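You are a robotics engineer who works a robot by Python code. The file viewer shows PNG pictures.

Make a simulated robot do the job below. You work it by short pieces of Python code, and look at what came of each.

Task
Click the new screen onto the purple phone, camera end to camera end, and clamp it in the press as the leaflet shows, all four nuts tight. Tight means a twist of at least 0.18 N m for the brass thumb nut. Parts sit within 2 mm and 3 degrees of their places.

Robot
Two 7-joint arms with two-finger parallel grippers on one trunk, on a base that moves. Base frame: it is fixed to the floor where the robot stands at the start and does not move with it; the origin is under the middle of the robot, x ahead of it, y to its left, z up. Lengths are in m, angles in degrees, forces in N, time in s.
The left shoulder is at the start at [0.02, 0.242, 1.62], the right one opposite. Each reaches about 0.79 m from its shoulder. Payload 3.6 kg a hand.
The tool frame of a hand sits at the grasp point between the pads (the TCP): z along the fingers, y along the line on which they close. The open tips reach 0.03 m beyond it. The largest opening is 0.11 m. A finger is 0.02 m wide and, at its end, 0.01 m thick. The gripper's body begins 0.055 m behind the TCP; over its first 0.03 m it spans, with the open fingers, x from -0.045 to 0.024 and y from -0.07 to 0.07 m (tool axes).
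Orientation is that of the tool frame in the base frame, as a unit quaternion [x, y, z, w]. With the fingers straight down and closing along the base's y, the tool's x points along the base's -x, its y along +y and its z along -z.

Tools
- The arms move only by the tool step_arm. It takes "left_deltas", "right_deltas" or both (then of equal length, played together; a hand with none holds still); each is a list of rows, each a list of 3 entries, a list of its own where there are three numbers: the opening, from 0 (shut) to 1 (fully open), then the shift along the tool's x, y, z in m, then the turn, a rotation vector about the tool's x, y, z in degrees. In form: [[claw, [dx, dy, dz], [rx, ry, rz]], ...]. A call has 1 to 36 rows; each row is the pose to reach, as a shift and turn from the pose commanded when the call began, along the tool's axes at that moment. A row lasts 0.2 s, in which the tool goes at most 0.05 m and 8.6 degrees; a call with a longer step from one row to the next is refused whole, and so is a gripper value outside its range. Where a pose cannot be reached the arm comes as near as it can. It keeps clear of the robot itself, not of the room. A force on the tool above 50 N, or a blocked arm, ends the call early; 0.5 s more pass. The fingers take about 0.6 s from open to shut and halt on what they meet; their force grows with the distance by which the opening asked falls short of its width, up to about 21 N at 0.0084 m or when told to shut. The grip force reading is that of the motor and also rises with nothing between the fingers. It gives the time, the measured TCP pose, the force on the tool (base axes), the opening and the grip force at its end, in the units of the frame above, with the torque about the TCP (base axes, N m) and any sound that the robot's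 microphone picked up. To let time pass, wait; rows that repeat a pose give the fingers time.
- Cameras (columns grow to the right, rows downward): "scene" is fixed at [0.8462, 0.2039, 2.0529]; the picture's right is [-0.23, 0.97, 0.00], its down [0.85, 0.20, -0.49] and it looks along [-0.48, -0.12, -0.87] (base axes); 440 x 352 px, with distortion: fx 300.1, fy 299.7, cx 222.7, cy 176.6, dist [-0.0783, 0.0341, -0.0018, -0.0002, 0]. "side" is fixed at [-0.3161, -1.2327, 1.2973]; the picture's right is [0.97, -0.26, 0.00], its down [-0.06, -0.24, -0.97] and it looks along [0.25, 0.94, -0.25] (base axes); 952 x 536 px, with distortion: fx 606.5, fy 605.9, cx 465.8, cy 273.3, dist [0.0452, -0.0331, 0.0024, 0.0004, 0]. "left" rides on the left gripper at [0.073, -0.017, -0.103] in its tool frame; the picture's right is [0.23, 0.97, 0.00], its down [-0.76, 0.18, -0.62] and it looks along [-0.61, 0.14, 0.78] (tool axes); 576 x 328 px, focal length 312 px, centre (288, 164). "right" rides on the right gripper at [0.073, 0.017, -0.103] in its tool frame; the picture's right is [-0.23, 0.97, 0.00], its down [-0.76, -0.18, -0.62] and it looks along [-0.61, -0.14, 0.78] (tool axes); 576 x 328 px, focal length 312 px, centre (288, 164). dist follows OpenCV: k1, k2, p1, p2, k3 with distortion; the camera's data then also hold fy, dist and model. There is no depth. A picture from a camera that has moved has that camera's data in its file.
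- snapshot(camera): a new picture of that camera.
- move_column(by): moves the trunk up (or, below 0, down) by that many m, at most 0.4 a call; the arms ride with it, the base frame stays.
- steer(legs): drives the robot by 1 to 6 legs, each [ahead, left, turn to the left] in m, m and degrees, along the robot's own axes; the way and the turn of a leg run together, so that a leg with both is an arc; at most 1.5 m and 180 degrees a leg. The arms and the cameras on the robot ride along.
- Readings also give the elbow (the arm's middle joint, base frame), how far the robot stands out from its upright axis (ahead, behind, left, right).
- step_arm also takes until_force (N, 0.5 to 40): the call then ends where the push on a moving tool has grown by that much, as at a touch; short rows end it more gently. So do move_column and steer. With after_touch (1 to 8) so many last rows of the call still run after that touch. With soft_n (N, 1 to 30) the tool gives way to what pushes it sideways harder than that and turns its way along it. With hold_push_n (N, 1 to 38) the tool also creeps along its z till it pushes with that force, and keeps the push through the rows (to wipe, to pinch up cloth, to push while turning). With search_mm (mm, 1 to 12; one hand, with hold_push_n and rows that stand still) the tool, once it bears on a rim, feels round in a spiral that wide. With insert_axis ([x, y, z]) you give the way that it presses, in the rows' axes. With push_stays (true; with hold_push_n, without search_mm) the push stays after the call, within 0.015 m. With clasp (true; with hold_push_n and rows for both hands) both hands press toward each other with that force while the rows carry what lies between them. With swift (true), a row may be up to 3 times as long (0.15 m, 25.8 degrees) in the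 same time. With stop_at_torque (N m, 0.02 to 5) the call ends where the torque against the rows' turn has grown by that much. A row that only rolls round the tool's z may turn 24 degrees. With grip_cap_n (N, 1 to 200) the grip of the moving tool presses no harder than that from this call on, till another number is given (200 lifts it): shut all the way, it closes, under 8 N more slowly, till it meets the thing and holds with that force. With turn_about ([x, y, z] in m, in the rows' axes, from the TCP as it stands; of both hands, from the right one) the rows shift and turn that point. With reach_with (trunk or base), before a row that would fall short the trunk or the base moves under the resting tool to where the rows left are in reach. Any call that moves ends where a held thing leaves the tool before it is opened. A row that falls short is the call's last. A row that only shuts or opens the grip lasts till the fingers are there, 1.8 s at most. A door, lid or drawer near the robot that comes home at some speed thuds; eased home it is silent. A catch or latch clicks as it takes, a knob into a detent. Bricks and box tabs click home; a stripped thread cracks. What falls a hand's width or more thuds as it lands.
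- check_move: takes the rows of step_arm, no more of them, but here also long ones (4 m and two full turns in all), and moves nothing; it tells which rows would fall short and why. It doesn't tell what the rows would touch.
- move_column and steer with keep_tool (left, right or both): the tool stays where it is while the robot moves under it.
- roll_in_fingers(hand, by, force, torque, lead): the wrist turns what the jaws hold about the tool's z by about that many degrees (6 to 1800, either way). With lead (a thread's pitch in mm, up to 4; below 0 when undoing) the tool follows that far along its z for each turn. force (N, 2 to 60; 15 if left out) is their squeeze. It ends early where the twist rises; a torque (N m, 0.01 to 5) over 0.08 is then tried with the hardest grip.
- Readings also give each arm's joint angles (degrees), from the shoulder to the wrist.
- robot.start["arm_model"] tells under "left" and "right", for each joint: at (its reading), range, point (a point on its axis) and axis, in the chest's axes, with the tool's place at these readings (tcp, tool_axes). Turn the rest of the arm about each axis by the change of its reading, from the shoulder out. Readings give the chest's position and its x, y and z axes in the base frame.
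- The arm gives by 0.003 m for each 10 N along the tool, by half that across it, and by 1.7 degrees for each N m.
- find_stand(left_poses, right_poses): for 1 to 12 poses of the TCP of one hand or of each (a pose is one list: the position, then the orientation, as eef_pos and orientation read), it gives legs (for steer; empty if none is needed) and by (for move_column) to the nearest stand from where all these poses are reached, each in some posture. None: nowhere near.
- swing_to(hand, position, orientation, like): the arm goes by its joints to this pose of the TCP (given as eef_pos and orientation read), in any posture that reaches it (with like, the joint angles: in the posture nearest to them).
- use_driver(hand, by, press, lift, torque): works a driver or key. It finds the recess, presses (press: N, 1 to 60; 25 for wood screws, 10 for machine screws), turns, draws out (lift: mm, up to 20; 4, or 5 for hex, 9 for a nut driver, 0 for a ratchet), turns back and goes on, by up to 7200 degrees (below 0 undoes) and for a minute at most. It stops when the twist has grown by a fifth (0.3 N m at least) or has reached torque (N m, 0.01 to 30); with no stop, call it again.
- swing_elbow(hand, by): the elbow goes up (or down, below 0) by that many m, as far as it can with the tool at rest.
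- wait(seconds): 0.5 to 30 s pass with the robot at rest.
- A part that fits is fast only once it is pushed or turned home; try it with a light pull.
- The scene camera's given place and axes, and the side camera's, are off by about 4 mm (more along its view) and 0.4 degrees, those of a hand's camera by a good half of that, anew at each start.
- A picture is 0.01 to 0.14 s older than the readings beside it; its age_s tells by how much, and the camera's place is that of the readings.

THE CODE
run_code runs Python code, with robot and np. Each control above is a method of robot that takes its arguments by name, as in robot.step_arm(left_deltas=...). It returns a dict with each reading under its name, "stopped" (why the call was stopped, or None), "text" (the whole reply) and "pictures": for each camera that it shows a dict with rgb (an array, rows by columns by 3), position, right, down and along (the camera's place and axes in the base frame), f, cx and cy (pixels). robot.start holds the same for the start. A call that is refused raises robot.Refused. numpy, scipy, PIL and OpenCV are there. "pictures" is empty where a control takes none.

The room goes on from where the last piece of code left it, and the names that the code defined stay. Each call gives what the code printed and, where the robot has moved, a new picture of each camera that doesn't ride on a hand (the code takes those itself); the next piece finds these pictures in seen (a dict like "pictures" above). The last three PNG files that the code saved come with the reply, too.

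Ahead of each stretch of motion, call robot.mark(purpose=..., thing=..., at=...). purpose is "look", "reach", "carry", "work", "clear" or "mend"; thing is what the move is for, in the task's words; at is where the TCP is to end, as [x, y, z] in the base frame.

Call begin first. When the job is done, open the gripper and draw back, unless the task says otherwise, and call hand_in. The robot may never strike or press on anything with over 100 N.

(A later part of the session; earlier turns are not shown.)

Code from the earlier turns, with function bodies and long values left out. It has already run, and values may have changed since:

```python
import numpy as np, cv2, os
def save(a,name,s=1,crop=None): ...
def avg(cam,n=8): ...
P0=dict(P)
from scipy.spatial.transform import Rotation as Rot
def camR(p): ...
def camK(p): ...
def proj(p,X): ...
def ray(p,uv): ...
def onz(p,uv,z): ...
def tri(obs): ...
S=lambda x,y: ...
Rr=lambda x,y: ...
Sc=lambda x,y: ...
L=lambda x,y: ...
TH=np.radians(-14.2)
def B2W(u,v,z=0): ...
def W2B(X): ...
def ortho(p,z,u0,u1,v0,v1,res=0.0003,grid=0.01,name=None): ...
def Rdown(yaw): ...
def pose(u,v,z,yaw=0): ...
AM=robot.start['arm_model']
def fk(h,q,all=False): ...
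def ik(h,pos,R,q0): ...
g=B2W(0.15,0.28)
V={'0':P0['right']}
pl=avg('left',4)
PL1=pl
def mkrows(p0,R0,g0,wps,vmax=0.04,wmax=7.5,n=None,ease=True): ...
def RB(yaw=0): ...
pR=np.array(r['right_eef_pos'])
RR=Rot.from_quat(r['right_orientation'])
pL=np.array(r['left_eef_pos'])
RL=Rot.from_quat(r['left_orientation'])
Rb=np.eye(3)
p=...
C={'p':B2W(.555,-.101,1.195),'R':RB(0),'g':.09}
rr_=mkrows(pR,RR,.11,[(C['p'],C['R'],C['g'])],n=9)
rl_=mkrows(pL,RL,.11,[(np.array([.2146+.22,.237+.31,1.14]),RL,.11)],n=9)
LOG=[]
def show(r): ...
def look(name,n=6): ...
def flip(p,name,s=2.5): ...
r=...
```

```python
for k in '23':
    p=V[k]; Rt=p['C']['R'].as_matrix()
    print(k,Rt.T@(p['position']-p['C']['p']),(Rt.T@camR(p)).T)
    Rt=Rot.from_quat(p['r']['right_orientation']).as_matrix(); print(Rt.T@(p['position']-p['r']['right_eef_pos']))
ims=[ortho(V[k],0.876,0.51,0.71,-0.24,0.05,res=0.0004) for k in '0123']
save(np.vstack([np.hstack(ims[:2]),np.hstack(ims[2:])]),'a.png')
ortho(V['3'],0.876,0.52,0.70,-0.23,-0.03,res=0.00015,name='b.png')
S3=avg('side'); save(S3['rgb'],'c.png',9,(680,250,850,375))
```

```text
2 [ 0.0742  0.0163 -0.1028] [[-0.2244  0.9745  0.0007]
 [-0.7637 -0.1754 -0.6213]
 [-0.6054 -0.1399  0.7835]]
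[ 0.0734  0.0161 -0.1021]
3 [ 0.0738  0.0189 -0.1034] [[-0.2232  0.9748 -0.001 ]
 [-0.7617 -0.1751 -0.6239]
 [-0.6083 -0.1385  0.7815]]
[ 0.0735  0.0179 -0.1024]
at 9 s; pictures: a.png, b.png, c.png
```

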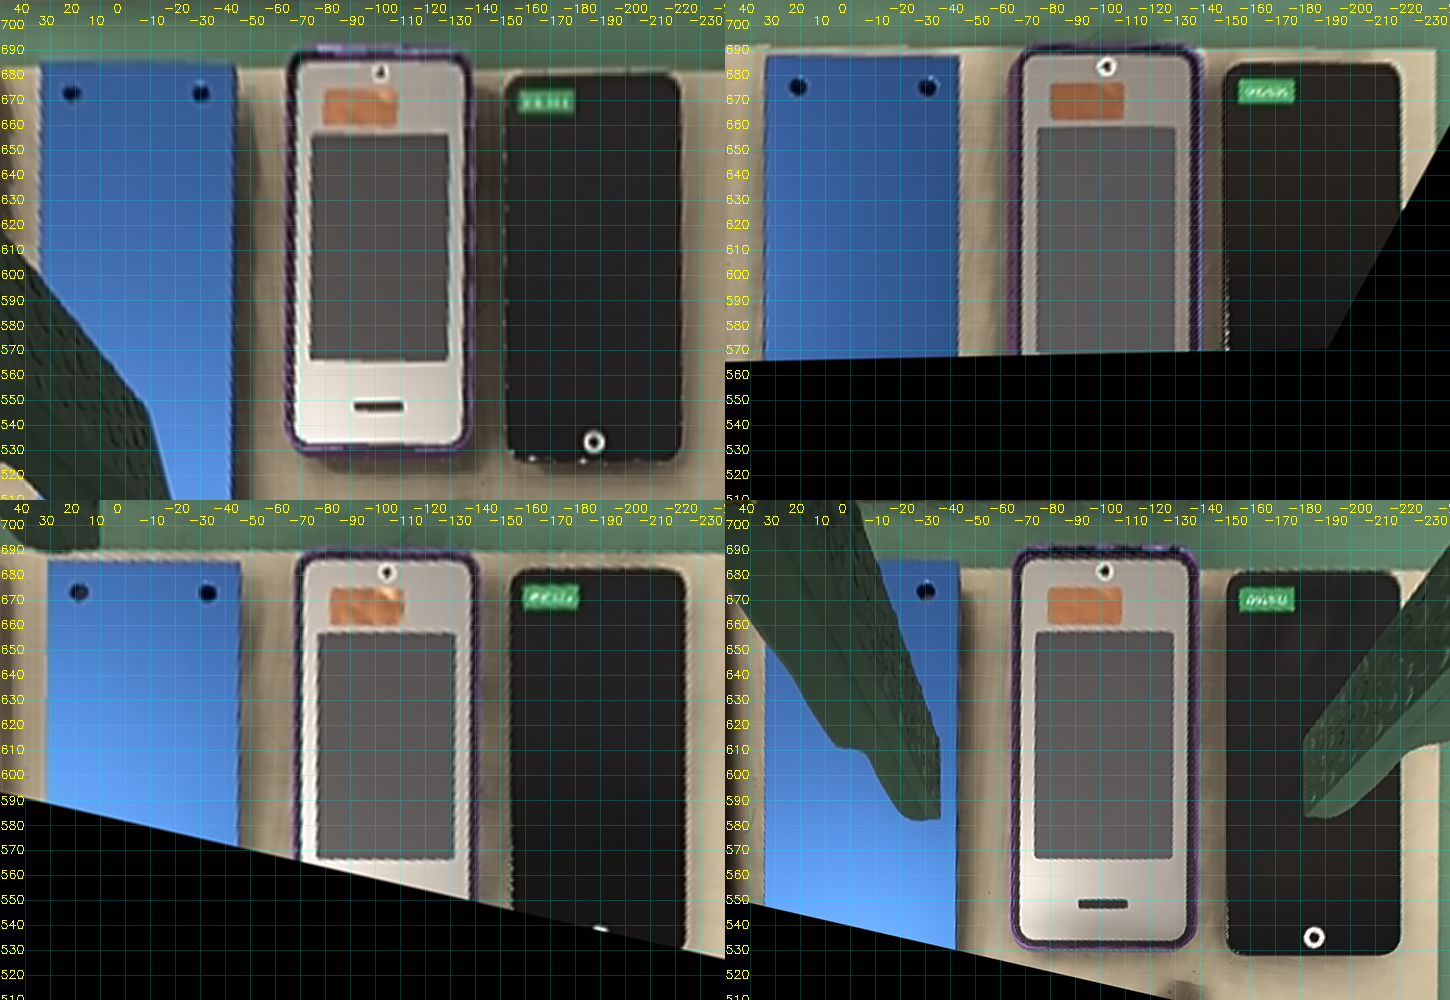

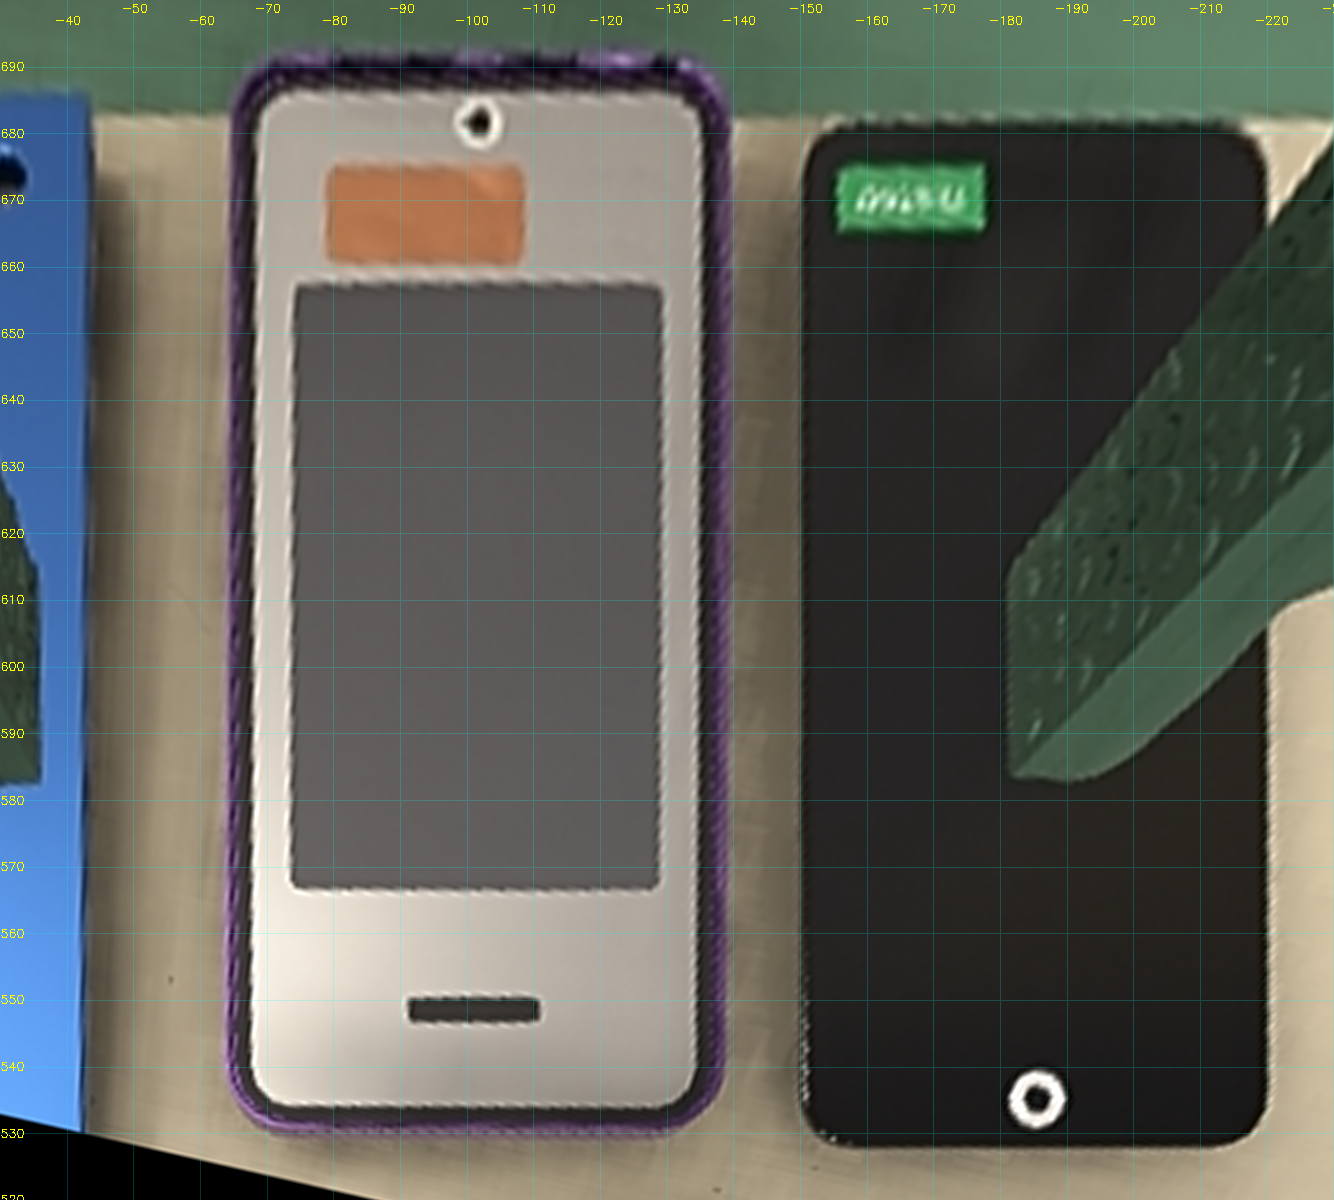

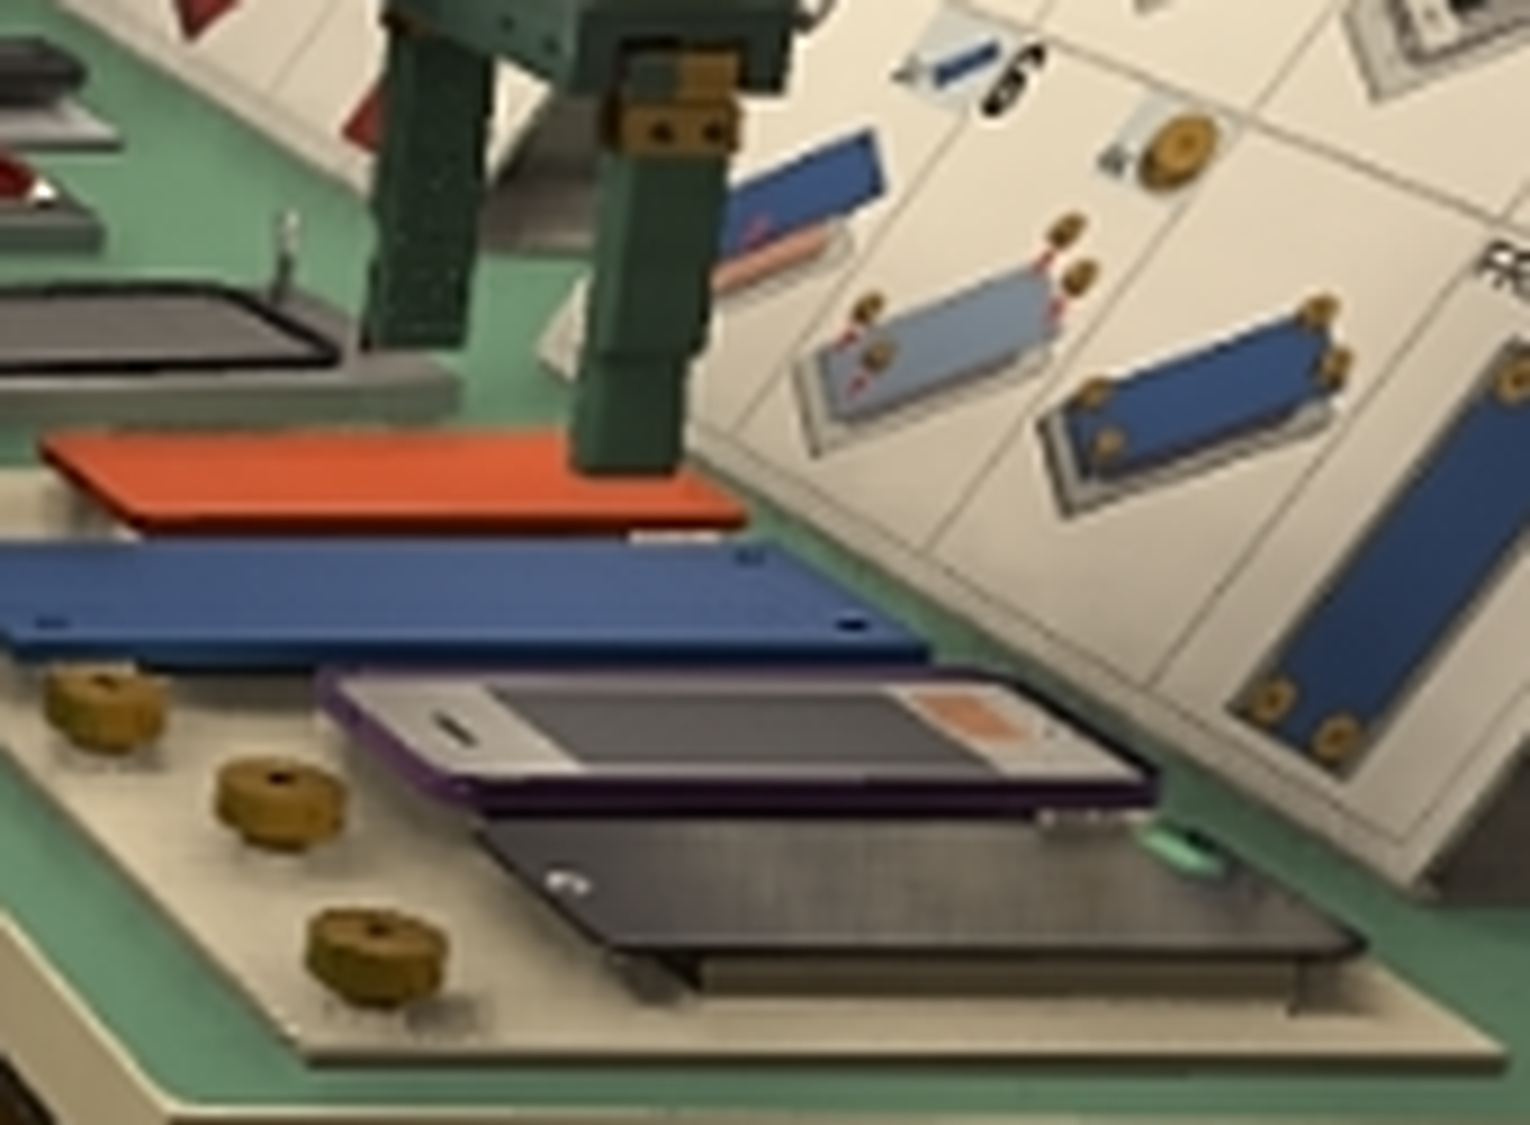

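```python
from scipy.ndimage import map_coordinates, gaussian_filter
import scipy.sparse as sp
for k,rr in (('0',robot.start),):
    V[k]['r']=rr; V[k]['C']=None
V['1']['r']={'right_eef_pos':pR,'right_orientation':RR.as_quat(),'right_grip_width':.11}; V['1']['C']=None
# nominal mounting = mean of the readings
def nominal():
    ts=[];Rs=[]
    for p in V.values():
        Rt=Rot.from_quat(p['r']['right_orientation'])
        ts.append(Rt.inv().apply(p['position']-p['r']['right_eef_pos'])); Rs.append((Rt.inv()*Rot.from_matrix(camR(p))).as_quat())
    return np.mean(ts,0),Rot.from_quat(Rs).mean()
tN,RN=nominal(); print(tN,RN.as_matrix().T)
tN=np.array([.0733,.017,-.1028])
RW=Rot.from_euler('z',TH).as_matrix()
def rv(x): return cv2.Rodrigues(np.radians(np.array(x,float)))[0]
PAR={};PRI={}
def par(n,v,s): PAR[n]=v; PRI[n]=(v,s)
def par6(n,st,sr):
    for a in 'xyz': par(n+'.'+a,0.,st); par(n+'.r'+a,0.,sr)
def g6(Q,n): return np.array([Q[n+'.'+a] for a in 'xyz']),rv([Q[n+'.r'+a] for a in 'xyz'])
# everything in mm, bench frame
def readpose(k):
    r_=V[k]['r']; return W2B(r_['right_eef_pos'])*1000,RW.T@Rot.from_quat(r_['right_orientation']).as_matrix()
RP={}
def tool(Q,k):
    if k not in RP: RP[k]=readpose(k)
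    p,R=RP[k]; t,dR=g6(Q,'v'+k); return p+t,dR@R
RNm=RN.as_matrix()
def cam(Q,k):
    p,R=tool(Q,k); t,dR=g6(Q,'he'); return p+R@(tN*1000+t),R@dR@RNm
def pj(c,X):
    x=(X-c[0])@c[1]; return x[...,:2]/x[...,2:]*311.6+np.array([288.,164.])
def camdict(k):
    c=cam(PAR,k); R=RW@c[1]
    return dict(rgb=V[k]['rgb'],position=RW@c[0]/1000,right=R[:,0],down=R[:,1],along=R[:,2],f=311.6,cx=288.,cy=164.)
def objpose(Q,o,k):
    a=np.radians(Q[o+'.a']); R=np.array([[np.cos(a),-np.sin(a),0],[np.sin(a),np.cos(a),0],[0,0,1]]); t=np.array([Q[o+'.u'],Q[o+'.v'],Q[o+'.z']])
    if o+'.ru' in Q: R=rv([Q[o+'.ru'],Q[o+'.rv'],0])@R
    if o.startswith('H'):   # held: frame of the tool, turned upright
        p,Rt=tool(Q,k); F=Rt@np.diag([-1.,1,-1]); return p+F@t,F@R
    return t,R
def obj(o,u,v,z,a=0,s=10,tilt=0):
    par(o+'.u',u,s);par(o+'.v',v,s);par(o+'.z',z,s);par(o+'.a',a,5)
    if tilt: par(o+'.ru',0.,tilt);par(o+'.rv',0.,tilt)
def rect(cu,cv,L,W,nl,nw,fl=.85,fw=.7):
    a=np.linspace(-fl,fl,nl)*L/2;b=np.linspace(-fw,fw,nw)*W/2
    X=np.r_[np.c_[a,a*0+W/2],np.c_[a,a*0-W/2],np.c_[b*0+L/2,b],np.c_[b*0-L/2,b]]+[cu,cv]
    N=np.r_[[[0,1.]]*nl,[[0,-1.]]*nl,[[1.,0]]*nw,[[-1.,0]]*nw]; return X,N
def circ(cu,cv,d,n=12):
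    a=np.arange(n)*2*np.pi/n;N=np.c_[np.cos(a),np.sin(a)];return N*d/2+[cu,cv],N
# shape: list of (X,N,z,polarity(+1 brighter outward,0 any),which: all/hid(side hidden)/vis(side visible))
for n,v in dict(bat_c=2,bat_L=90.5,bat_W=55,mid_L=152,mid_W=66.3,ring_c=71.5,ring_d=7.5,slot_c=-61.5,slot_L=4,slot_W=20,ph_L=160,ph_W=74,sc_L=156,sc_W=70.5,sr_c=-71,sr_d=8.5,
    pl_L=216,pl_W=78,hole_u=95,hole_v=26,hole_d=6.5,pd_L=158,pd_W=72,mat_L=238,mat_W=386,pr_L=216,pr_W=96,ni_L=162,ni_W=76,no_t=3,nut_d=26,nh_d=5.5).items(): par(n,float(v),4)
for n,v,s in [('rim_h',1.5,1),('pl_t',5,1),('pd_t',4,1),('nest_h',2.5,1),('sc_t',2.5,.7)]: par(n,float(v),s)
def shape(Q,s):
    if s=='phone': return [(*rect(Q['bat_c'],0,Q['bat_L'],Q['bat_W'],16,10,.9,.85),0,1,'all'),(*rect(0,0,Q['mid_L'],Q['mid_W'],20,8),0,-1,'hid'),(*circ(Q['ring_c'],0,Q['ring_d'],8),0,-1,'all'),(*rect(Q['slot_c'],0,Q['slot_L'],Q['slot_W'],2,4,.1,.7),0,1,'all'),(*rect(0,0,Q['ph_L'],Q['ph_W'],20,8),Q['rim_h'],1,'hid')]
    if s=='screen': return [(*rect(0,0,Q['sc_L'],Q['sc_W'],24,10),0,1,'hid'),(*rect(0,0,Q['sc_L'],Q['sc_W'],24,10),-Q['sc_t'],1,'vis'),(*circ(Q['sr_c'],0,Q['sr_d']),0,-1,'all')]
    if s=='plate': return [(*rect(0,0,Q['pl_L'],Q['pl_W'],30,12,.95,.9),0,0,'hid')]+[(*circ(a*Q['hole_u'],b*Q['hole_v'],Q['hole_d'],10),0,1,'all') for a in(1,-1) for b in (1,-1)]
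    if s=='pad': return [(*rect(0,0,Q['pd_L'],Q['pd_W'],24,10),0,0,'hid'),(*rect(0,0,Q['pd_L'],Q['pd_W'],24,10),-Q['pd_t'],2,'vis')]
    if s=='mat': return [(*rect(0,0,Q['mat_L'],Q['mat_W'],30,50,.97,.98),0,-1,'all')]
    if s=='press': return [(*rect(0,0,Q['pr_L'],Q['pr_W'],30,12,.95,.9),0,-1,'all'),(*rect(0,0,Q['ni_L'],Q['ni_W'],24,10),0,-1,'hid'),(*rect(0,0,Q['ni_L'],Q['ni_W'],24,10),Q['nest_h'],-1,'vis'),
        (*rect(0,0,Q['ni_L']+2*Q['no_t'],Q['ni_W']+2*Q['no_t'],24,10),Q['nest_h'],1,'hid'),(*rect(0,0,Q['ni_L']+2*Q['no_t'],Q['ni_W']+2*Q['no_t'],24,10),0,1,'vis')]
    if s=='nut': return [(*circ(0,0,Q['nh_d'],12),0,1,'all'),(*circ(0,0,Q['nut_d'],30),0,2,'hid')]
def gmask(k):
    m=np.zeros((328,576),np.uint8)
    cv2.fillPoly(m,[np.int32([[576-x/2.5,328-y/2.5] for x,y in [(0,0),(1440,0),(1440,20),(1385,110),(1335,190),(1220,205),(1150,190),(260,335),(150,365),(0,380)]])],1)
    w=V[k]['r']['right_grip_width']*500; p,R=tool(PAR,k); c=cam(PAR,k)
    for s in(1,-1):
        X=np.array([[x,s*y,z] for x in(-12.5,12.5) for y,z in[(w-1,31.5),(w+10,31.5),(w+18,8),(w+24,-50),(w-1,-50)]])
        cv2.fillConvexPoly(m,cv2.convexHull(np.int32(pj(c,p+X@R.T))),1)
    for o,s in SEE[k]:
        if o.startswith('H'):
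            L_,W_,T_=dict(phone=(162,76,9),screen=(158,73,3),pad=(160,74,5),plate=(218,80,6),nut=(28,28,15))[s]
            t,Ro=objpose(PAR,o,k); X=np.array([[a*L_/2,b*W_/2,z] for a in(1,-1) for b in (1,-1) for z in (2,-T_)])
            m2=np.zeros_like(m); cv2.fillConvexPoly(m2,cv2.convexHull(np.int32(pj(c,t+X@Ro.T))),2); m|=m2
    k5=np.ones((7,7),np.uint8)
    return cv2.dilate(m&1,k5)|cv2.dilate(m&2,k5)
SEE={};MEAS={}
def measure(k,rad=3):
    im=V[k]['rgb'].astype(np.float32); m=gmask(k); c=cam(PAR,k); out=[]
    im=gaussian_filter(im,(.6,.6,0)); ss=np.arange(-rad-1,rad+1.01,.25)
    for o,s in SEE[k]:
        t,R=objpose(PAR,o,k)
        for j,(X,N,z,pol,which) in enumerate(shape(PAR,s)):
            X3=t+np.c_[X,np.full(len(X),z)]@R.T; N3=np.c_[N,np.zeros(len(N))]@R.T; T3=np.cross(R[:,2],N3)
            uv=pj(c,X3); tg=pj(c,X3+.1*T3)-uv; n=np.c_[tg[:,1],-tg[:,0]]; n/=np.linalg.norm(n,axis=1)[:,None]
            n*=np.sign(((pj(c,X3+.1*N3)-uv)*n).sum(1))[:,None]
            f=((c[0]-X3)*N3).sum(1)
            ok=(uv[:,0]>5)&(uv[:,0]<571)&(uv[:,1]>5)&(uv[:,1]<323)&(((X3-c[0])@c[1])[:,2]>20)
            if which=='hid': ok&=f<0
            if which=='vis': ok&=f>0
            if s=='mat': ok&=~((N[:,0]>0)&(X[:,1]>-175))
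            idx=[];ob=[]
            for i in np.where(ok)[0]:
                if m[int(uv[i,1]),int(uv[i,0])]&(1 if o.startswith('H') else 3): continue
                tt=np.array([n[i,1],-n[i,0]]); offs=(-1,0,1) if len(X)>31 else (0,)
                pr=np.mean([[map_coordinates(im[...,ch],(uv[i]+a*tt+ss[:,None]*n[i]-.5).T[::-1],order=1,mode='nearest') for ch in range(3)] for a in offs],0)
                if pol in(0,2):
                    pr=pr/(pr.sum(0)+10)*400
                d=pr[:,4:]-pr[:,:-4]; sm=ss[2:-2]
                g=np.linalg.norm(d,axis=0) if pol in(0,2) else pol*d.mean(0)
                a=np.argmax(g)
                if g[a]<8 or a<2 or a>len(g)-3: continue
                lo=a;hi=a
                while lo>0 and g[lo-1]>.5*g[a]: lo-=1
                while hi<len(g)-1 and g[hi+1]>.5*g[a]: hi+=1
                w=g[lo:hi+1]-.5*g[a]; idx.append(i); ob.append(uv[i]+n[i]*(sm[lo:hi+1]@w/w.sum()))
            if idx: out.append((o,s,j,np.array(idx),np.array(ob),n[idx]))
    MEAS[k]=out
FING=[]
def vres(Q,k):
    c=cam(Q,k); res=[]; cache={}
    for o,s,j,idx,ob,n in MEAS[k]:
        if o not in cache: cache[o]=(objpose(Q,o,k),shape(Q,s))
        (t,R),sh=cache[o]; X,N,z=sh[j][:3]
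        res.append(((pj(c,t+X[idx]@R[:,:2].T+z*R[:,2])-ob)*n).sum(1))
    return np.concatenate(res) if res else np.zeros(0)
def lg(R): return np.degrees(np.array([R[2,1]-R[1,2],R[0,2]-R[2,0],R[1,0]-R[0,1]])/2)
PC=np.array([570.,50,950])
def cmd2true(Q,Cc):
    t,E=g6(Q,'E'+Cc.get('seg','')); return PC+t+E@(W2B(Cc['p'])*1000-PC),E@RW.T@Cc['R'].as_matrix()
def pres(Q,k):
    p,R=tool(Q,k); v=V[k]; res=[]
    res+=[(p+R@(tN*1000)-W2B(v['position'])*1000)/.75,lg(R@RNm@(RW.T@camR(v)).T)/.11]
    if v['C'] is not None:
        pc,Rc=cmd2true(Q,v['C']); res+=[(p-pc)/SIGC[0],lg(R@Rc.T)/SIGC[1]]
    return np.concatenate(res)
SIGC=[.35,.07]
def fres(Q):
    t,dR=g6(Q,'he'); c=(tN*1000+t,dR@RNm)
    return np.concatenate([np.zeros(0)]+[f(Q,c) for f in FING])
class Rec(dict):
    def __getitem__(s,k): s.used.add(k); return dict.__getitem__(s,k)
def solve(it=4,sig=.5):
    global COV,NAMES
    NAMES=list(PAR); ix={n:i for i,n in enumerate(NAMES)}
    for _ in range(it):
        H=np.diag([1/PRI[n][1]**2 for n in NAMES]); b=np.array([(PAR[n]-PRI[n][0])/PRI[n][1]**2 for n in NAMES])
        blocks=[(lambda Q,k=k:vres(Q,k),True) for k in MEAS]+[(lambda Q,k=k:pres(Q,k),False) for k in MEAS]+[(fres,False)]
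        for f,rob in blocks:
            Q=Rec(PAR);Q.used=set(); r0=f(Q); us=sorted(Q.used)
            if len(r0)==0: continue
            Q=dict(PAR);J=[]
            for n in us:
                Q[n]+=1e-3;J.append((f(Q)-r0)/1e-3);Q[n]-=1e-3
            J=np.array(J).T; w=1/(1+(r0/.35)**2)/sig**2 if rob else np.ones(len(r0)); ii=[ix[n] for n in us]
            H[np.ix_(ii,ii)]+=J.T@(J*w[:,None]); b[ii]+=J.T@(w*r0)
        d=np.linalg.solve(H,-b)
        for n in NAMES: PAR[n]+=d[ix[n]]
    COV=np.linalg.inv(H)
def rep(*pre):
    for p in pre:
        print(' '.join('%s=%.2f(%.2f)'%(n,PAR[n],COV[i,i]**.5) for i,n in enumerate(NAMES) if (n.startswith(p+'.') if p else '.' not in n)))
def addview(k,see): par6('v'+k,.75,.12); SEE[k]=see
def overlay(k,name,s=3):
    im=cv2.resize(V[k]['rgb'],None,fx=s,fy=s,interpolation=cv2.INTER_CUBIC); r_=vres(PAR,k); i=0; c=cam(PAR,k)
    for o,sh,j,idx,ob,n in MEAS[k]:
        for a,nn in zip(ob,n):
            cv2.circle(im,tuple(np.int32((a+nn*r_[i])*s)),2,(0,255,0) if abs(r_[i])<.5 else (255,0,0),-1); i+=1
    save(np.ascontiguousarray(im[::-1,::-1]),name)
par6('he',2,.25);par6('E',1,.2)
obj('phone',610,-101.5,876);obj('screen',607,-186.5,871);obj('plate',579,-4.5,874);obj('pad',616,92,873);obj('mat',578,-53,858);obj('press',578,239,864)
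obj('n1',503,106,871);obj('n2',484,-72,871);obj('n3',499,-134,871);obj('n4',483,-222,871)
ALL=[(o,o) for o in('phone','screen','plate','pad','mat','press')]+[('n%d'%i,'nut') for i in(1,2,3,4)]
for k in '0123': addview(k,list(ALL))
ims=[ortho(p,0.864,0.45,0.71,0.17,0.31,res=0.0003) for p in (V['0'],V['1'],PL1)]
save(np.hstack(ims),'a.png')
save(np.hstack([np.ascontiguousarray(V['3']['rgb'][65:135,375:425]),np.ascontiguousarray(V['3']['rgb'][105:175,165:215]),np.ascontiguousarray(V['1']['rgb'][60:130,395:445]),np.ascontiguousarray(V['1']['rgb'][110:180,145:195])]),'b.png',8)
```

```text
[ 0.0736  0.0171 -0.1024] [[-0.2277  0.9737 -0.0007]
 [-0.7612 -0.1784 -0.6234]
 [-0.6072 -0.1414  0.7819]]
at 9 s; pictures: a.png, b.png
```

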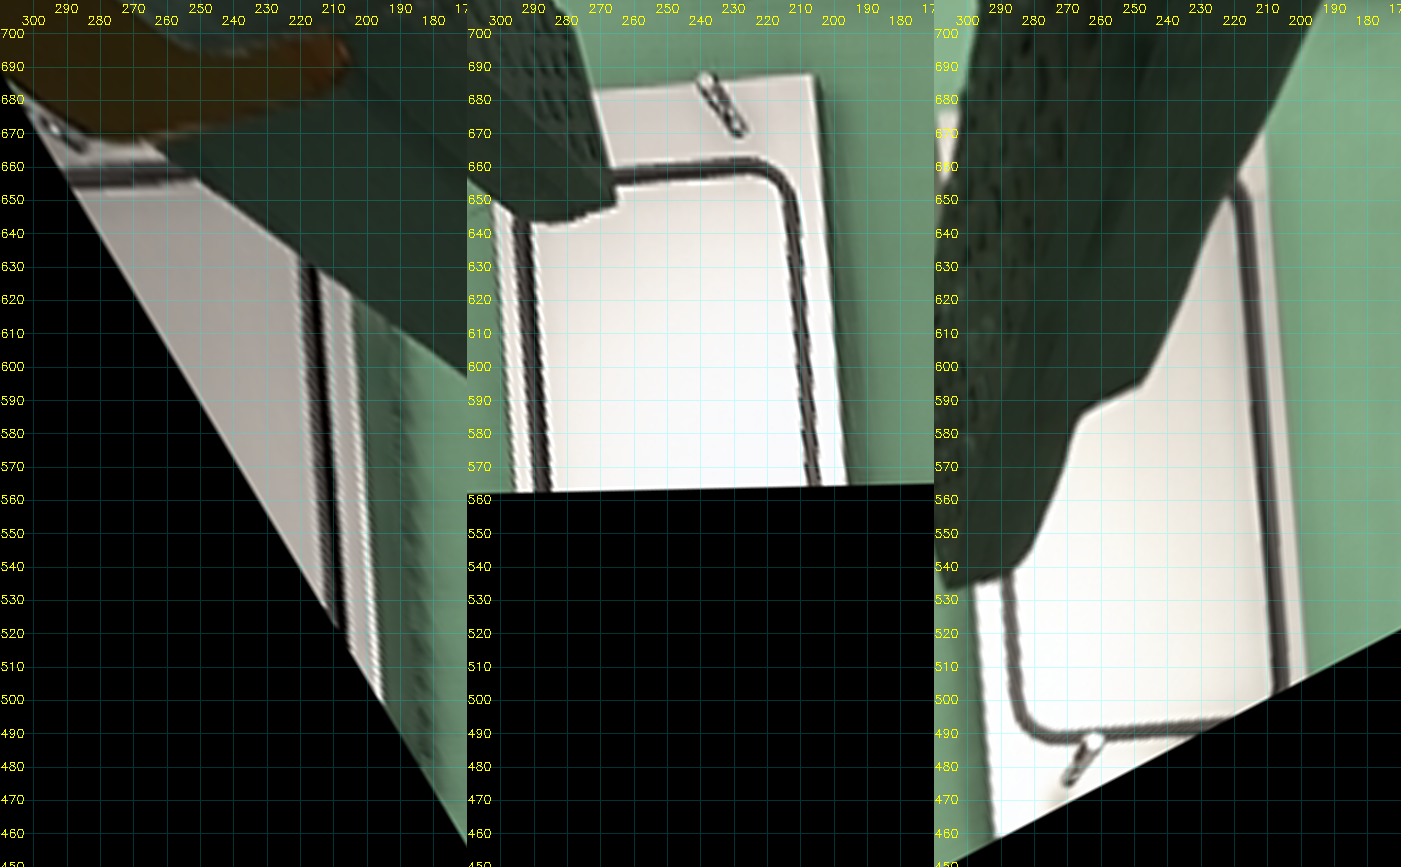

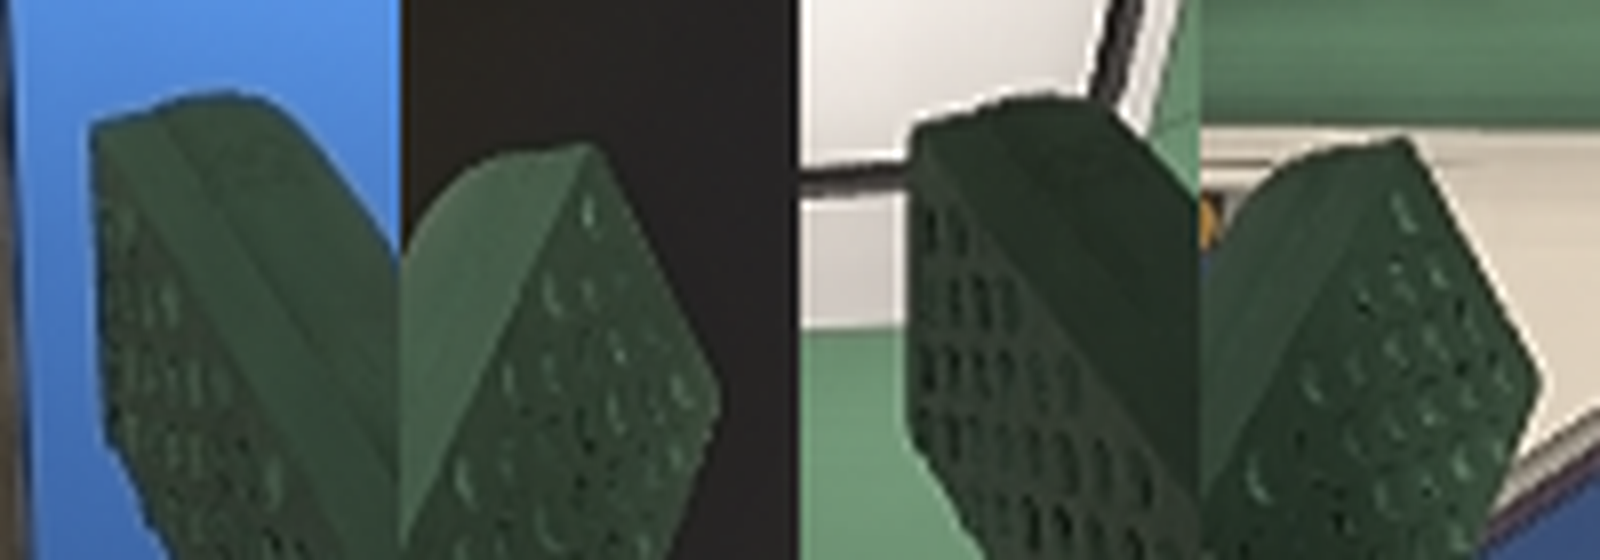

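```python
obj('press',574.5,247,864,3.5); par('pr_L',222.,5); par('pr_W',99.,4); par('ni_L',164.,3); par('ni_W',77.5,3)
par('f_w',10.,.7);par('f_z',30.,.3)
FC=[(91.1,1,1,386.1,80.75),(91.1,-1,1,388.25,120.6),(91.1,1,-1,189.0,122.6),(91.1,-1,-1,205.5,154.4),(110,1,1,408.6,76.0),(110,-1,1,408.6,115),(110,1,-1,170.9,126.9),(110,-1,-1,187.9,158.1)]
def fingres(Q,c): return np.concatenate([(pj(c,np.array([a*Q['f_w'],b*w/2,Q['f_z']]))-[x,y])/.4 for w,a,b,x,y in FC])
FING[:]=[fingres]
print(fres(PAR)*.4)
import time;t0=time.time()
for rad in (3,2.5,2,1.5):
    for k in SEE: measure(k,rad)
    solve(4)
print(time.time()-t0,fres(PAR)*.4)
rep('he','E','v0','v1','v2','v3','phone','screen','plate','pad','mat','press','n1','n2','n3','n4','')
for k in SEE: print(k,len(vres(PAR,k)),np.median(abs(vres(PAR,k))),pres(PAR,k).round(1))
overlay('0','a.png',2.5);overlay('1','b.png',2.5);overlay('3','c.png',2.5)
```

```text
[-3.1451 -6.2449 -3.5268 -7.3191  2.9432 -6.9438  2.28   -6.0893 -3.7725 -6.2071 -3.7706 -5.6996  3.0775 -7.3733  3.1113 -6.4695]
12.377050161361694 [ 0.0896  0.0831 -0.5298 -1.1648  0.2687  0.0659 -0.1208  0.619   0.2003  0.0298 -0.109   0.3818 -0.1033 -0.31    0.2408  0.283 ]
he.x=-0.01(0.21) he.rx=-0.03(0.06) he.y=-0.05(0.22) he.ry=0.09(0.08) he.z=5.59(0.36) he.rz=-0.01(0.07)
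E.x=-0.86(0.40) E.rx=0.03(0.06) E.y=1.03(0.38) E.ry=0.02(0.06) E.z=0.44(0.38) E.rz=0.21(0.06)
v0.x=-0.69(0.40) v0.rx=-0.03(0.06) v0.y=0.41(0.38) v0.ry=-0.05(0.06) v0.z=0.38(0.38) v0.rz=0.12(0.05)
v1.x=-0.38(0.41) v1.rx=-0.00(0.06) v1.y=-0.46(0.40) v1.ry=0.09(0.06) v1.z=-0.42(0.44) v1.rz=-0.08(0.05)
v2.x=0.42(0.35) v2.rx=0.03(0.05) v2.y=0.11(0.34) v2.ry=-0.03(0.06) v2.z=-0.32(0.32) v2.rz=-0.10(0.05)
v3.x=0.33(0.33) v3.rx=0.04(0.05) v3.y=-0.20(0.31) v3.ry=-0.10(0.05) v3.z=-0.37(0.35) v3.rz=-0.05(0.05)
phone.u=610.95(1.35) phone.v=-102.49(0.37) phone.z=869.00(0.69) phone.a=-0.31(0.10)
screen.u=607.56(0.56) screen.v=-188.73(0.43) screen.z=865.52(0.73) screen.a=0.10(0.11)
plate.u=579.34(0.56) plate.v=-4.31(0.39) plate.z=869.27(0.75) plate.a=-0.44(0.12)
pad.u=616.01(2.09) pad.v=90.68(0.46) pad.z=867.90(0.83) pad.a=1.05(0.15)
mat.u=579.36(0.58) mat.v=-54.48(0.42) mat.z=853.88(0.75) mat.a=-0.34(0.09)
press.u=571.44(1.49) press.v=246.49(0.80) press.z=860.79(0.93) press.a=4.51(0.16)
n1.u=500.54(2.45) n1.v=101.97(4.25) n1.z=869.39(5.51) n1.a=-0.00(5.00)
n2.u=478.76(2.63) n2.v=-76.21(1.97) n2.z=878.44(6.88) n2.a=0.00(5.00)
n3.u=496.11(2.56) n3.v=-136.37(0.74) n3.z=871.63(5.88) n3.a=0.00(5.00)
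n4.u=481.57(0.52) n4.v=-224.09(0.48) n4.z=868.02(1.00) n4.a=-0.00(5.00)
bat_c=1.70(1.21) bat_L=91.44(0.25) bat_W=55.75(0.14) mid_L=152.43(2.41) mid_W=67.16(0.16) ring_c=72.02(1.22) ring_d=8.53(0.32) slot_c=-62.11(1.23) slot_L=3.79(0.22) slot_W=19.74(0.30) ph_L=159.84(2.43) ph_W=74.02(0.21) sc_L=156.47(0.42) sc_W=70.83(0.21) sr_c=-71.29(0.22) sr_d=8.55(0.19) pl_L=214.33(0.72) pl_W=76.46(0.37) hole_u=94.88(0.31) hole_v=25.91(0.14) hole_d=6.37(0.19) pd_L=158.00(3.92) pd_W=71.76(0.25) mat_L=238.57(0.63) mat_W=387.90(0.66) pr_L=221.23(2.59) pr_W=98.23(0.38) ni_L=164.14(2.56) ni_W=76.69(0.37) no_t=3.47(0.24) nut_d=25.73(0.32) nh_d=5.55(0.20) rim_h=0.28(0.31) pl_t=5.00(1.00) pd_t=5.30(0.58) nest_h=3.81(0.42) sc_t=2.26(0.36) f_w=9.77(0.07) f_z=29.85(0.30)
0 476 0.12551346680495956 [ 1.  -0.9  0.  -0.4 -0.6 -0.4]
1 336 0.10714273319244587 [-0.9  0.5  0.4  0.3  0.  -0.7]
2 319 0.058999683840723884 [ 0.7  1.5  0.5  0.5 -0.8  0.1 -0.9 -0.3 -0.3 -0.1  0.9 -0. ]
3 292 0.08138016466533568 [ 0.4 -1.5 -0.1  0.1  0.4 -0.1  0.6  0.7  0.4  0.  -0.1  0.6]
at 9 s; pictures: a.png, b.png, c.png
```

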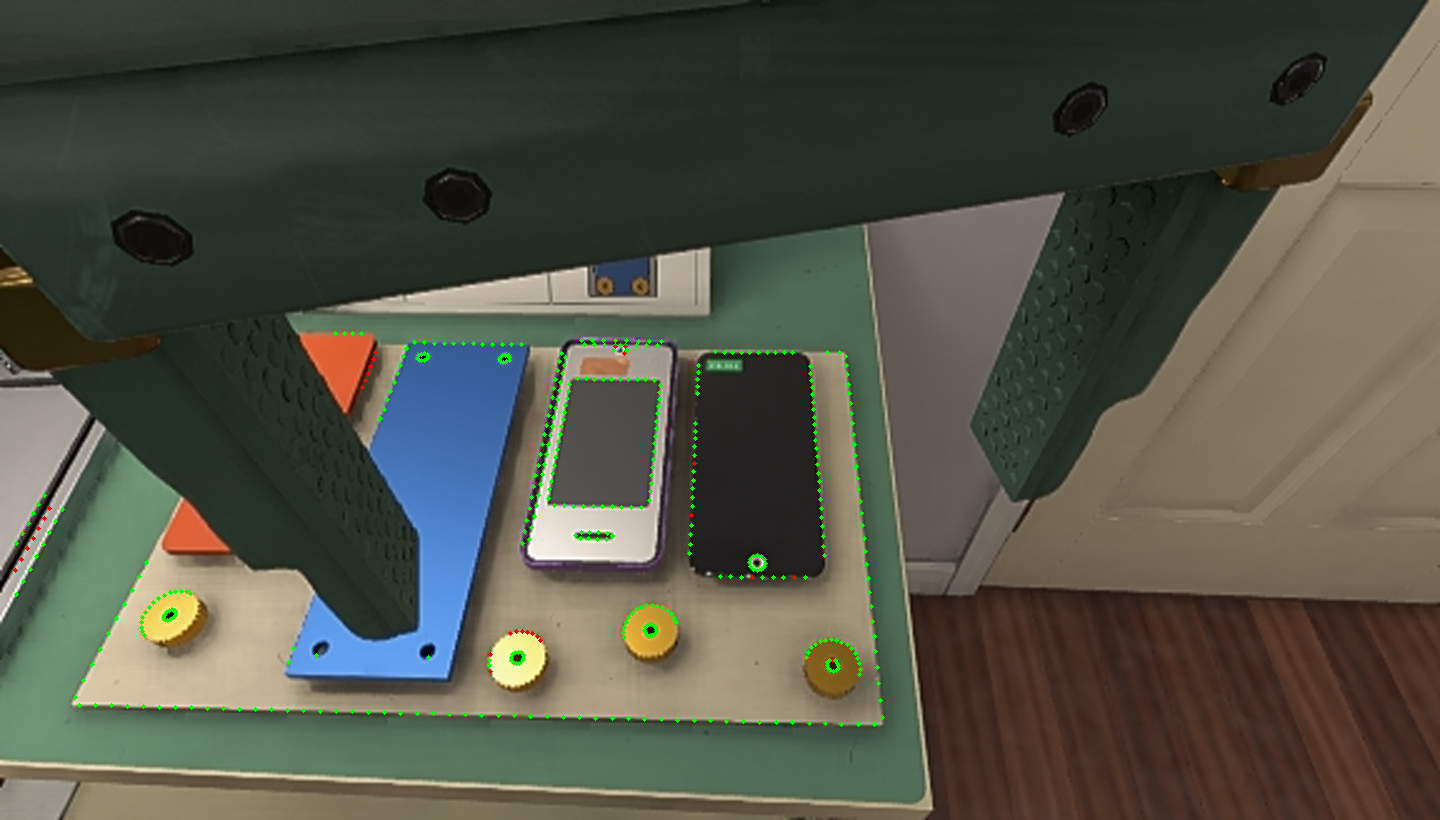

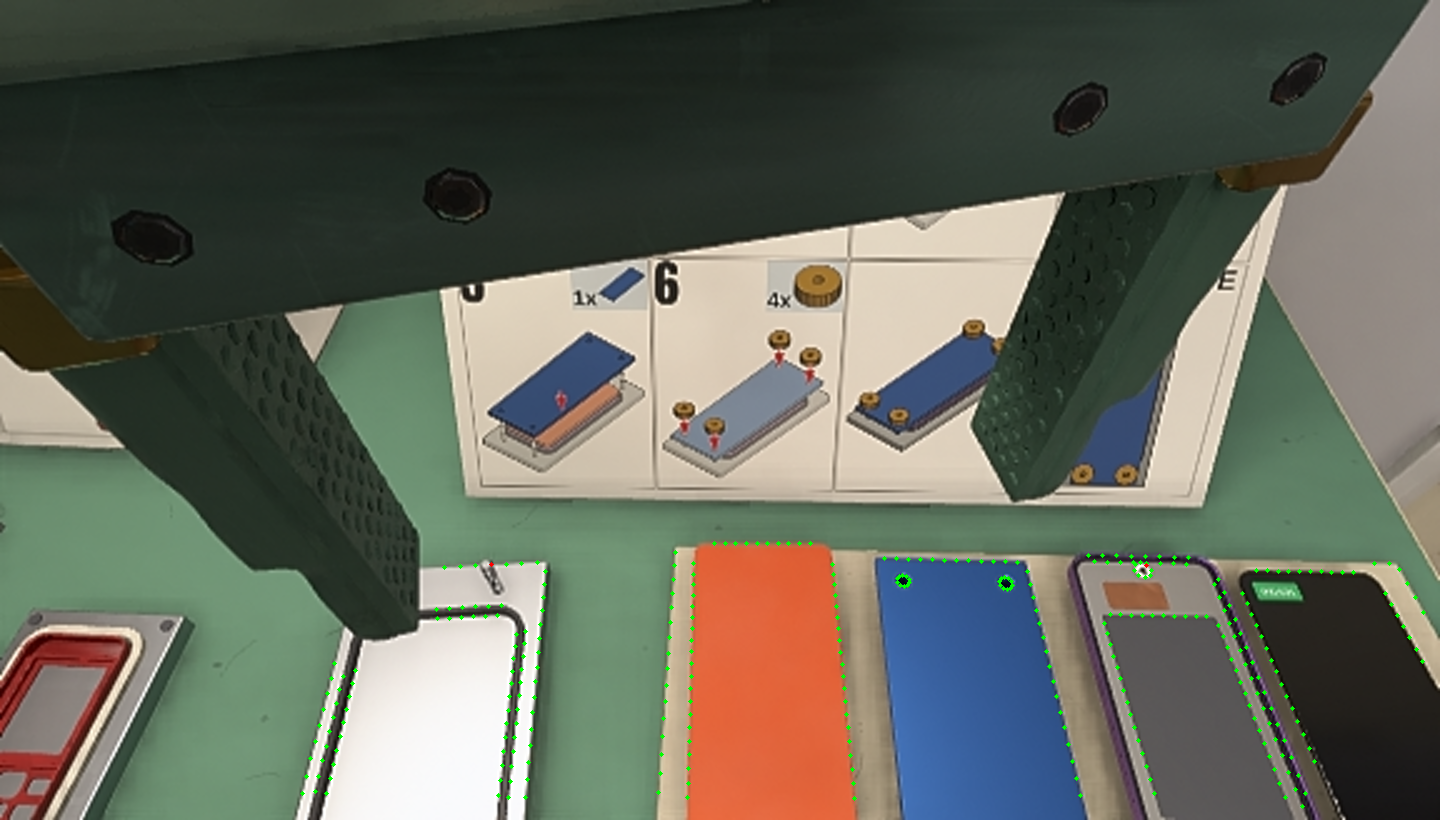

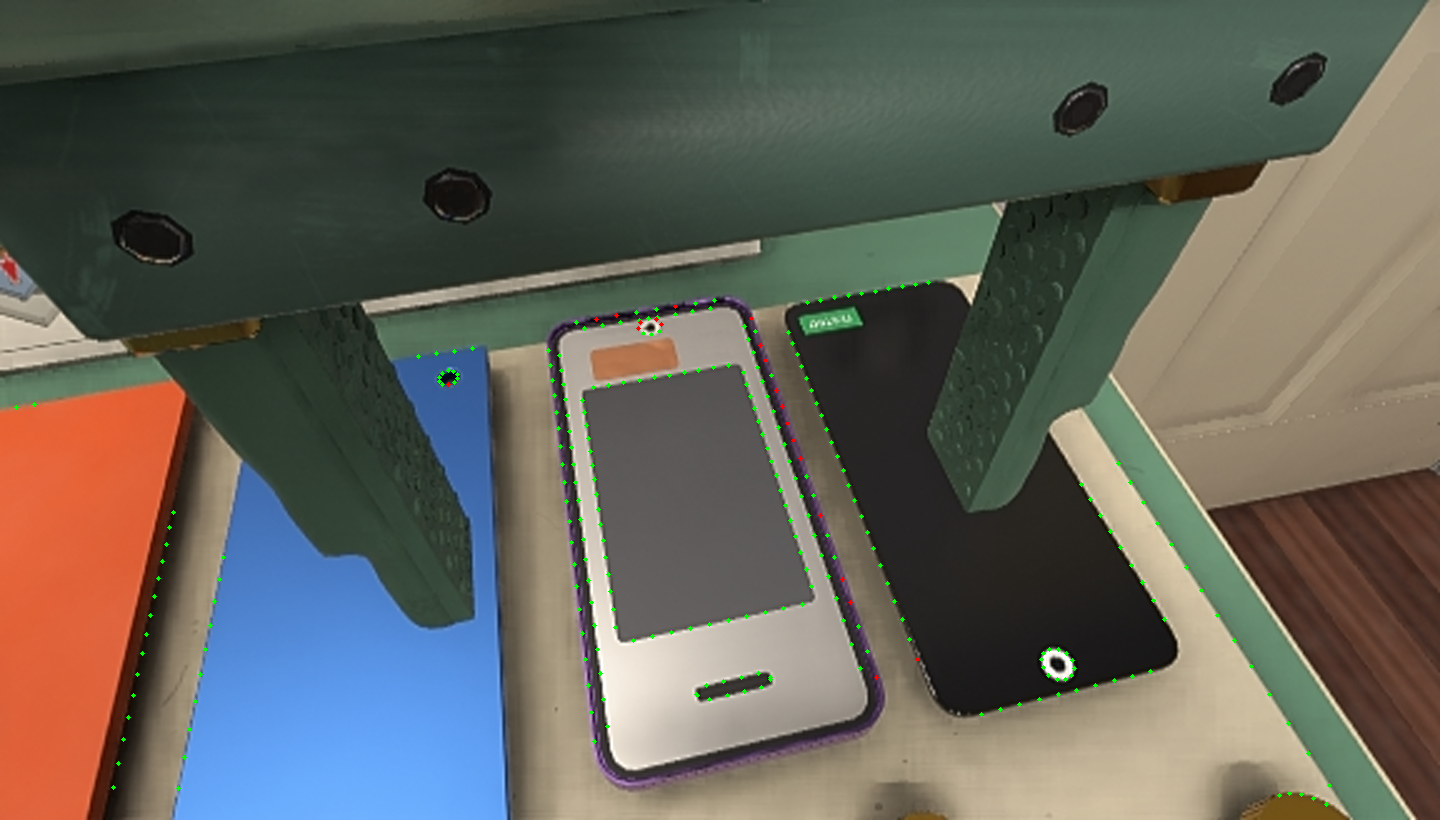

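```python
_shape=shape
def shape(Q,s):
    sh=_shape(Q,s)
    if s=='phone': sh[1]=sh[1][:4]+('all',); sh=[sh[0],sh[1],sh[3],sh[4]]
    return sh
for k in SEE: SEE[k]=[x for x in SEE[k] if not(k=='3' and x[1]=='nut')]
PRI['f_z']=(26.,.01); dz=PAR['f_z']-26; PAR['f_z']=26.; PAR['he.z']-=dz
for n in PAR:
    if n.endswith('.z') and n.split('.')[0] in [a for a,b in ALL]: PAR[n]+=dz
for i in (1,2,3,4): par('n%d.z'%i,871.,1.5)
def fit(keys=None,rads=(2,1.5)):
    for rad in rads:
        for k in (keys or SEE): measure(k,rad)
        solve(3)
fit()
rep('he','E','phone','screen','mat','')
def true2cmd(p_mm,Rb):
    t,E=g6(PAR,'E'+C.get('seg','')); return RW@(PC+E.T@(np.array(p_mm,float)-PC-t))/1000,Rot.from_matrix(RW@E.T@Rb)
def Ryaw(a): return rv([0,0,a])@np.diag([-1.,1,-1])
def wp(u,v,ztip,a,g):
    p,R=true2cmd([u,v,ztip+26],Ryaw(a)); return (p,R,g/1000)
def go(wps,extra=None,vmax=.04,wmax=7.5,n=None,hold=0,**kw):
    rows=mkrows(C['p'],C['R'],C['g'],wps,vmax,wmax,n); last=wps[-1]
    for e in (extra or []):
        rows.append([float(np.clip(e[2]/.11,0,1)),C['R'].inv().apply(e[0]-C['p']).tolist(),np.degrees((C['R'].inv()*e[1]).as_rotvec()).tolist()]); last=e
    rows+= [rows[-1]]*hold
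    r=robot.step_arm(right_deltas=rows,**kw)
    C.update(p=np.array(last[0]),R=last[1],g=last[2]); show(r); return r
u,v,z,a=[PAR['phone.'+x] for x in 'uvza']
robot.mark(purpose='reach',thing='purple phone',at=wp(u,v,z-1,a,84)[0].tolist())
r=go([wp(u-8,v,z+28,a,85),wp(u,v,z+12,a,84)],extra=[wp(u,v,z+4,a,84),wp(u,v,z,a,84)],vmax=.03)
flip(look('4'),'a.png'); addview('4',ALL[:3]); fit(['4'],(4,2,1.5)); rep('he','E','v4','phone','screen','');print(tool(PAR,'4'),pres(PAR,'4'))
overlay('4','b.png',2.5)
save(avg('side')['rgb'],'c.png',12,(710,290,840,370))
```

```text
he.x=-0.03(0.21) he.rx=-0.02(0.06) he.y=-0.04(0.22) he.ry=0.09(0.08) he.z=1.77(0.21) he.rz=-0.00(0.07)
E.x=-0.88(0.40) E.rx=0.03(0.06) E.y=1.01(0.38) E.ry=0.02(0.06) E.z=0.44(0.38) E.rz=0.21(0.06)
phone.u=610.69(0.52) phone.v=-102.53(0.37) phone.z=872.81(0.63) phone.a=-0.31(0.10)
screen.u=607.56(0.56) screen.v=-188.76(0.43) screen.z=869.34(0.68) screen.a=0.10(0.11)
mat.u=579.37(0.58) mat.v=-54.52(0.42) mat.z=857.69(0.70) mat.a=-0.34(0.09)
bat_c=1.96(0.12) bat_L=91.43(0.25) bat_W=55.75(0.14) mid_L=152.94(0.37) mid_W=67.15(0.15) ring_c=71.50(4.00) ring_d=7.50(4.00) slot_c=-61.84(0.20) slot_L=3.79(0.22) slot_W=19.74(0.30) ph_L=160.37(0.67) ph_W=74.03(0.21) sc_L=156.45(0.42) sc_W=70.83(0.21) sr_c=-71.28(0.22) sr_d=8.55(0.19) pl_L=215.68(3.52) pl_W=76.45(0.37) hole_u=95.57(1.77) hole_v=25.92(0.15) hole_d=6.35(0.20) pd_L=158.00(3.92) pd_W=71.77(0.25) mat_L=238.56(0.63) mat_W=387.91(0.66) pr_L=221.23(2.59) pr_W=98.27(0.39) ni_L=164.14(2.56) ni_W=76.68(0.38) no_t=3.47(0.24) nut_d=25.96(0.27) nh_d=5.59(0.22) rim_h=0.27(0.30) pl_t=5.00(1.00) pd_t=5.30(0.58) nest_h=3.81(0.44) sc_t=2.27(0.36) f_w=9.77(0.07) f_z=26.00(0.01)
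t 10.8 stop None | uvz [ 0.6113 -0.1032  0.8993] cmd [ 0.611  -0.1037  0.8985] rot [-0.21 -0.07 -0.21] F [-0.5, -0.3, -0.4] T [0.01, 0.03, -0.02] w 0.0839 0.0 q [14.2, 10.7, 35.1, 75.5, 37.7, -112.2, 15.3]
["right joints allow a turn about the tool's z of: [230.0, -210.0]"]
he.x=-0.13(0.18) he.rx=-0.06(0.06) he.y=-0.16(0.20) he.ry=0.14(0.06) he.z=1.69(0.19) he.rz=-0.03(0.07)
E.x=-0.46(0.34) E.rx=-0.04(0.05) E.y=0.84(0.32) E.ry=-0.04(0.05) E.z=0.38(0.33) E.rz=0.09(0.05)
v4.x=-0.31(0.31) v4.rx=0.07(0.05) v4.y=0.21(0.29) v4.ry=0.01(0.05) v4.z=0.12(0.31) v4.rz=0.09(0.05)
phone.u=610.72(0.39) phone.v=-102.51(0.30) phone.z=872.14(0.47) phone.a=-0.26(0.09)
screen.u=607.63(0.42) screen.v=-188.90(0.34) screen.z=868.58(0.50) screen.a=0.14(0.10)
bat_c=1.97(0.11) bat_L=91.61(0.19) bat_W=55.87(0.11) mid_L=153.11(0.30) mid_W=67.18(0.12) ring_c=71.50(4.00) ring_d=7.50(4.00) slot_c=-61.90(0.17) slot_L=3.79(0.22) slot_W=19.77(0.30) ph_L=161.20(0.58) ph_W=74.24(0.18) sc_L=156.66(0.33) sc_W=70.93(0.19) sr_c=-71.37(0.18) sr_d=8.58(0.17) pl_L=215.69(3.52) pl_W=76.55(0.34) hole_u=95.50(1.77) hole_v=26.06(0.14) hole_d=6.45(0.19) pd_L=158.02(3.92) pd_W=71.89(0.24) mat_L=238.78(0.55) mat_W=388.56(0.53) pr_L=221.30(2.59) pr_W=98.52(0.37) ni_L=164.12(2.56) ni_W=76.87(0.37) no_t=3.48(0.24) nut_d=25.92(0.27) nh_d=5.62(0.22) rim_h=-0.23(0.24) pl_t=5.00(1.00) pd_t=5.28(0.58) nest_h=3.80(0.44) sc_t=2.35(0.30) f_w=9.77(0.07) f_z=26.00(0.01)
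(array([ 610.9842, -102.9856,  899.4238]), array([[-0.9999,  0.0112,  0.0022],
       [ 0.0112,  0.9999, -0.0025],
       [-0.0023, -0.0025, -1.    ]])) [ 1.0272 -0.8448  0.6851  0.6673  0.554   0.6742  0.4522 -0.4001  1.2861 -1.1362 -0.9883 -2.9257]
at 11 s; pictures: scene, side, a.png, b.png, c.png
```

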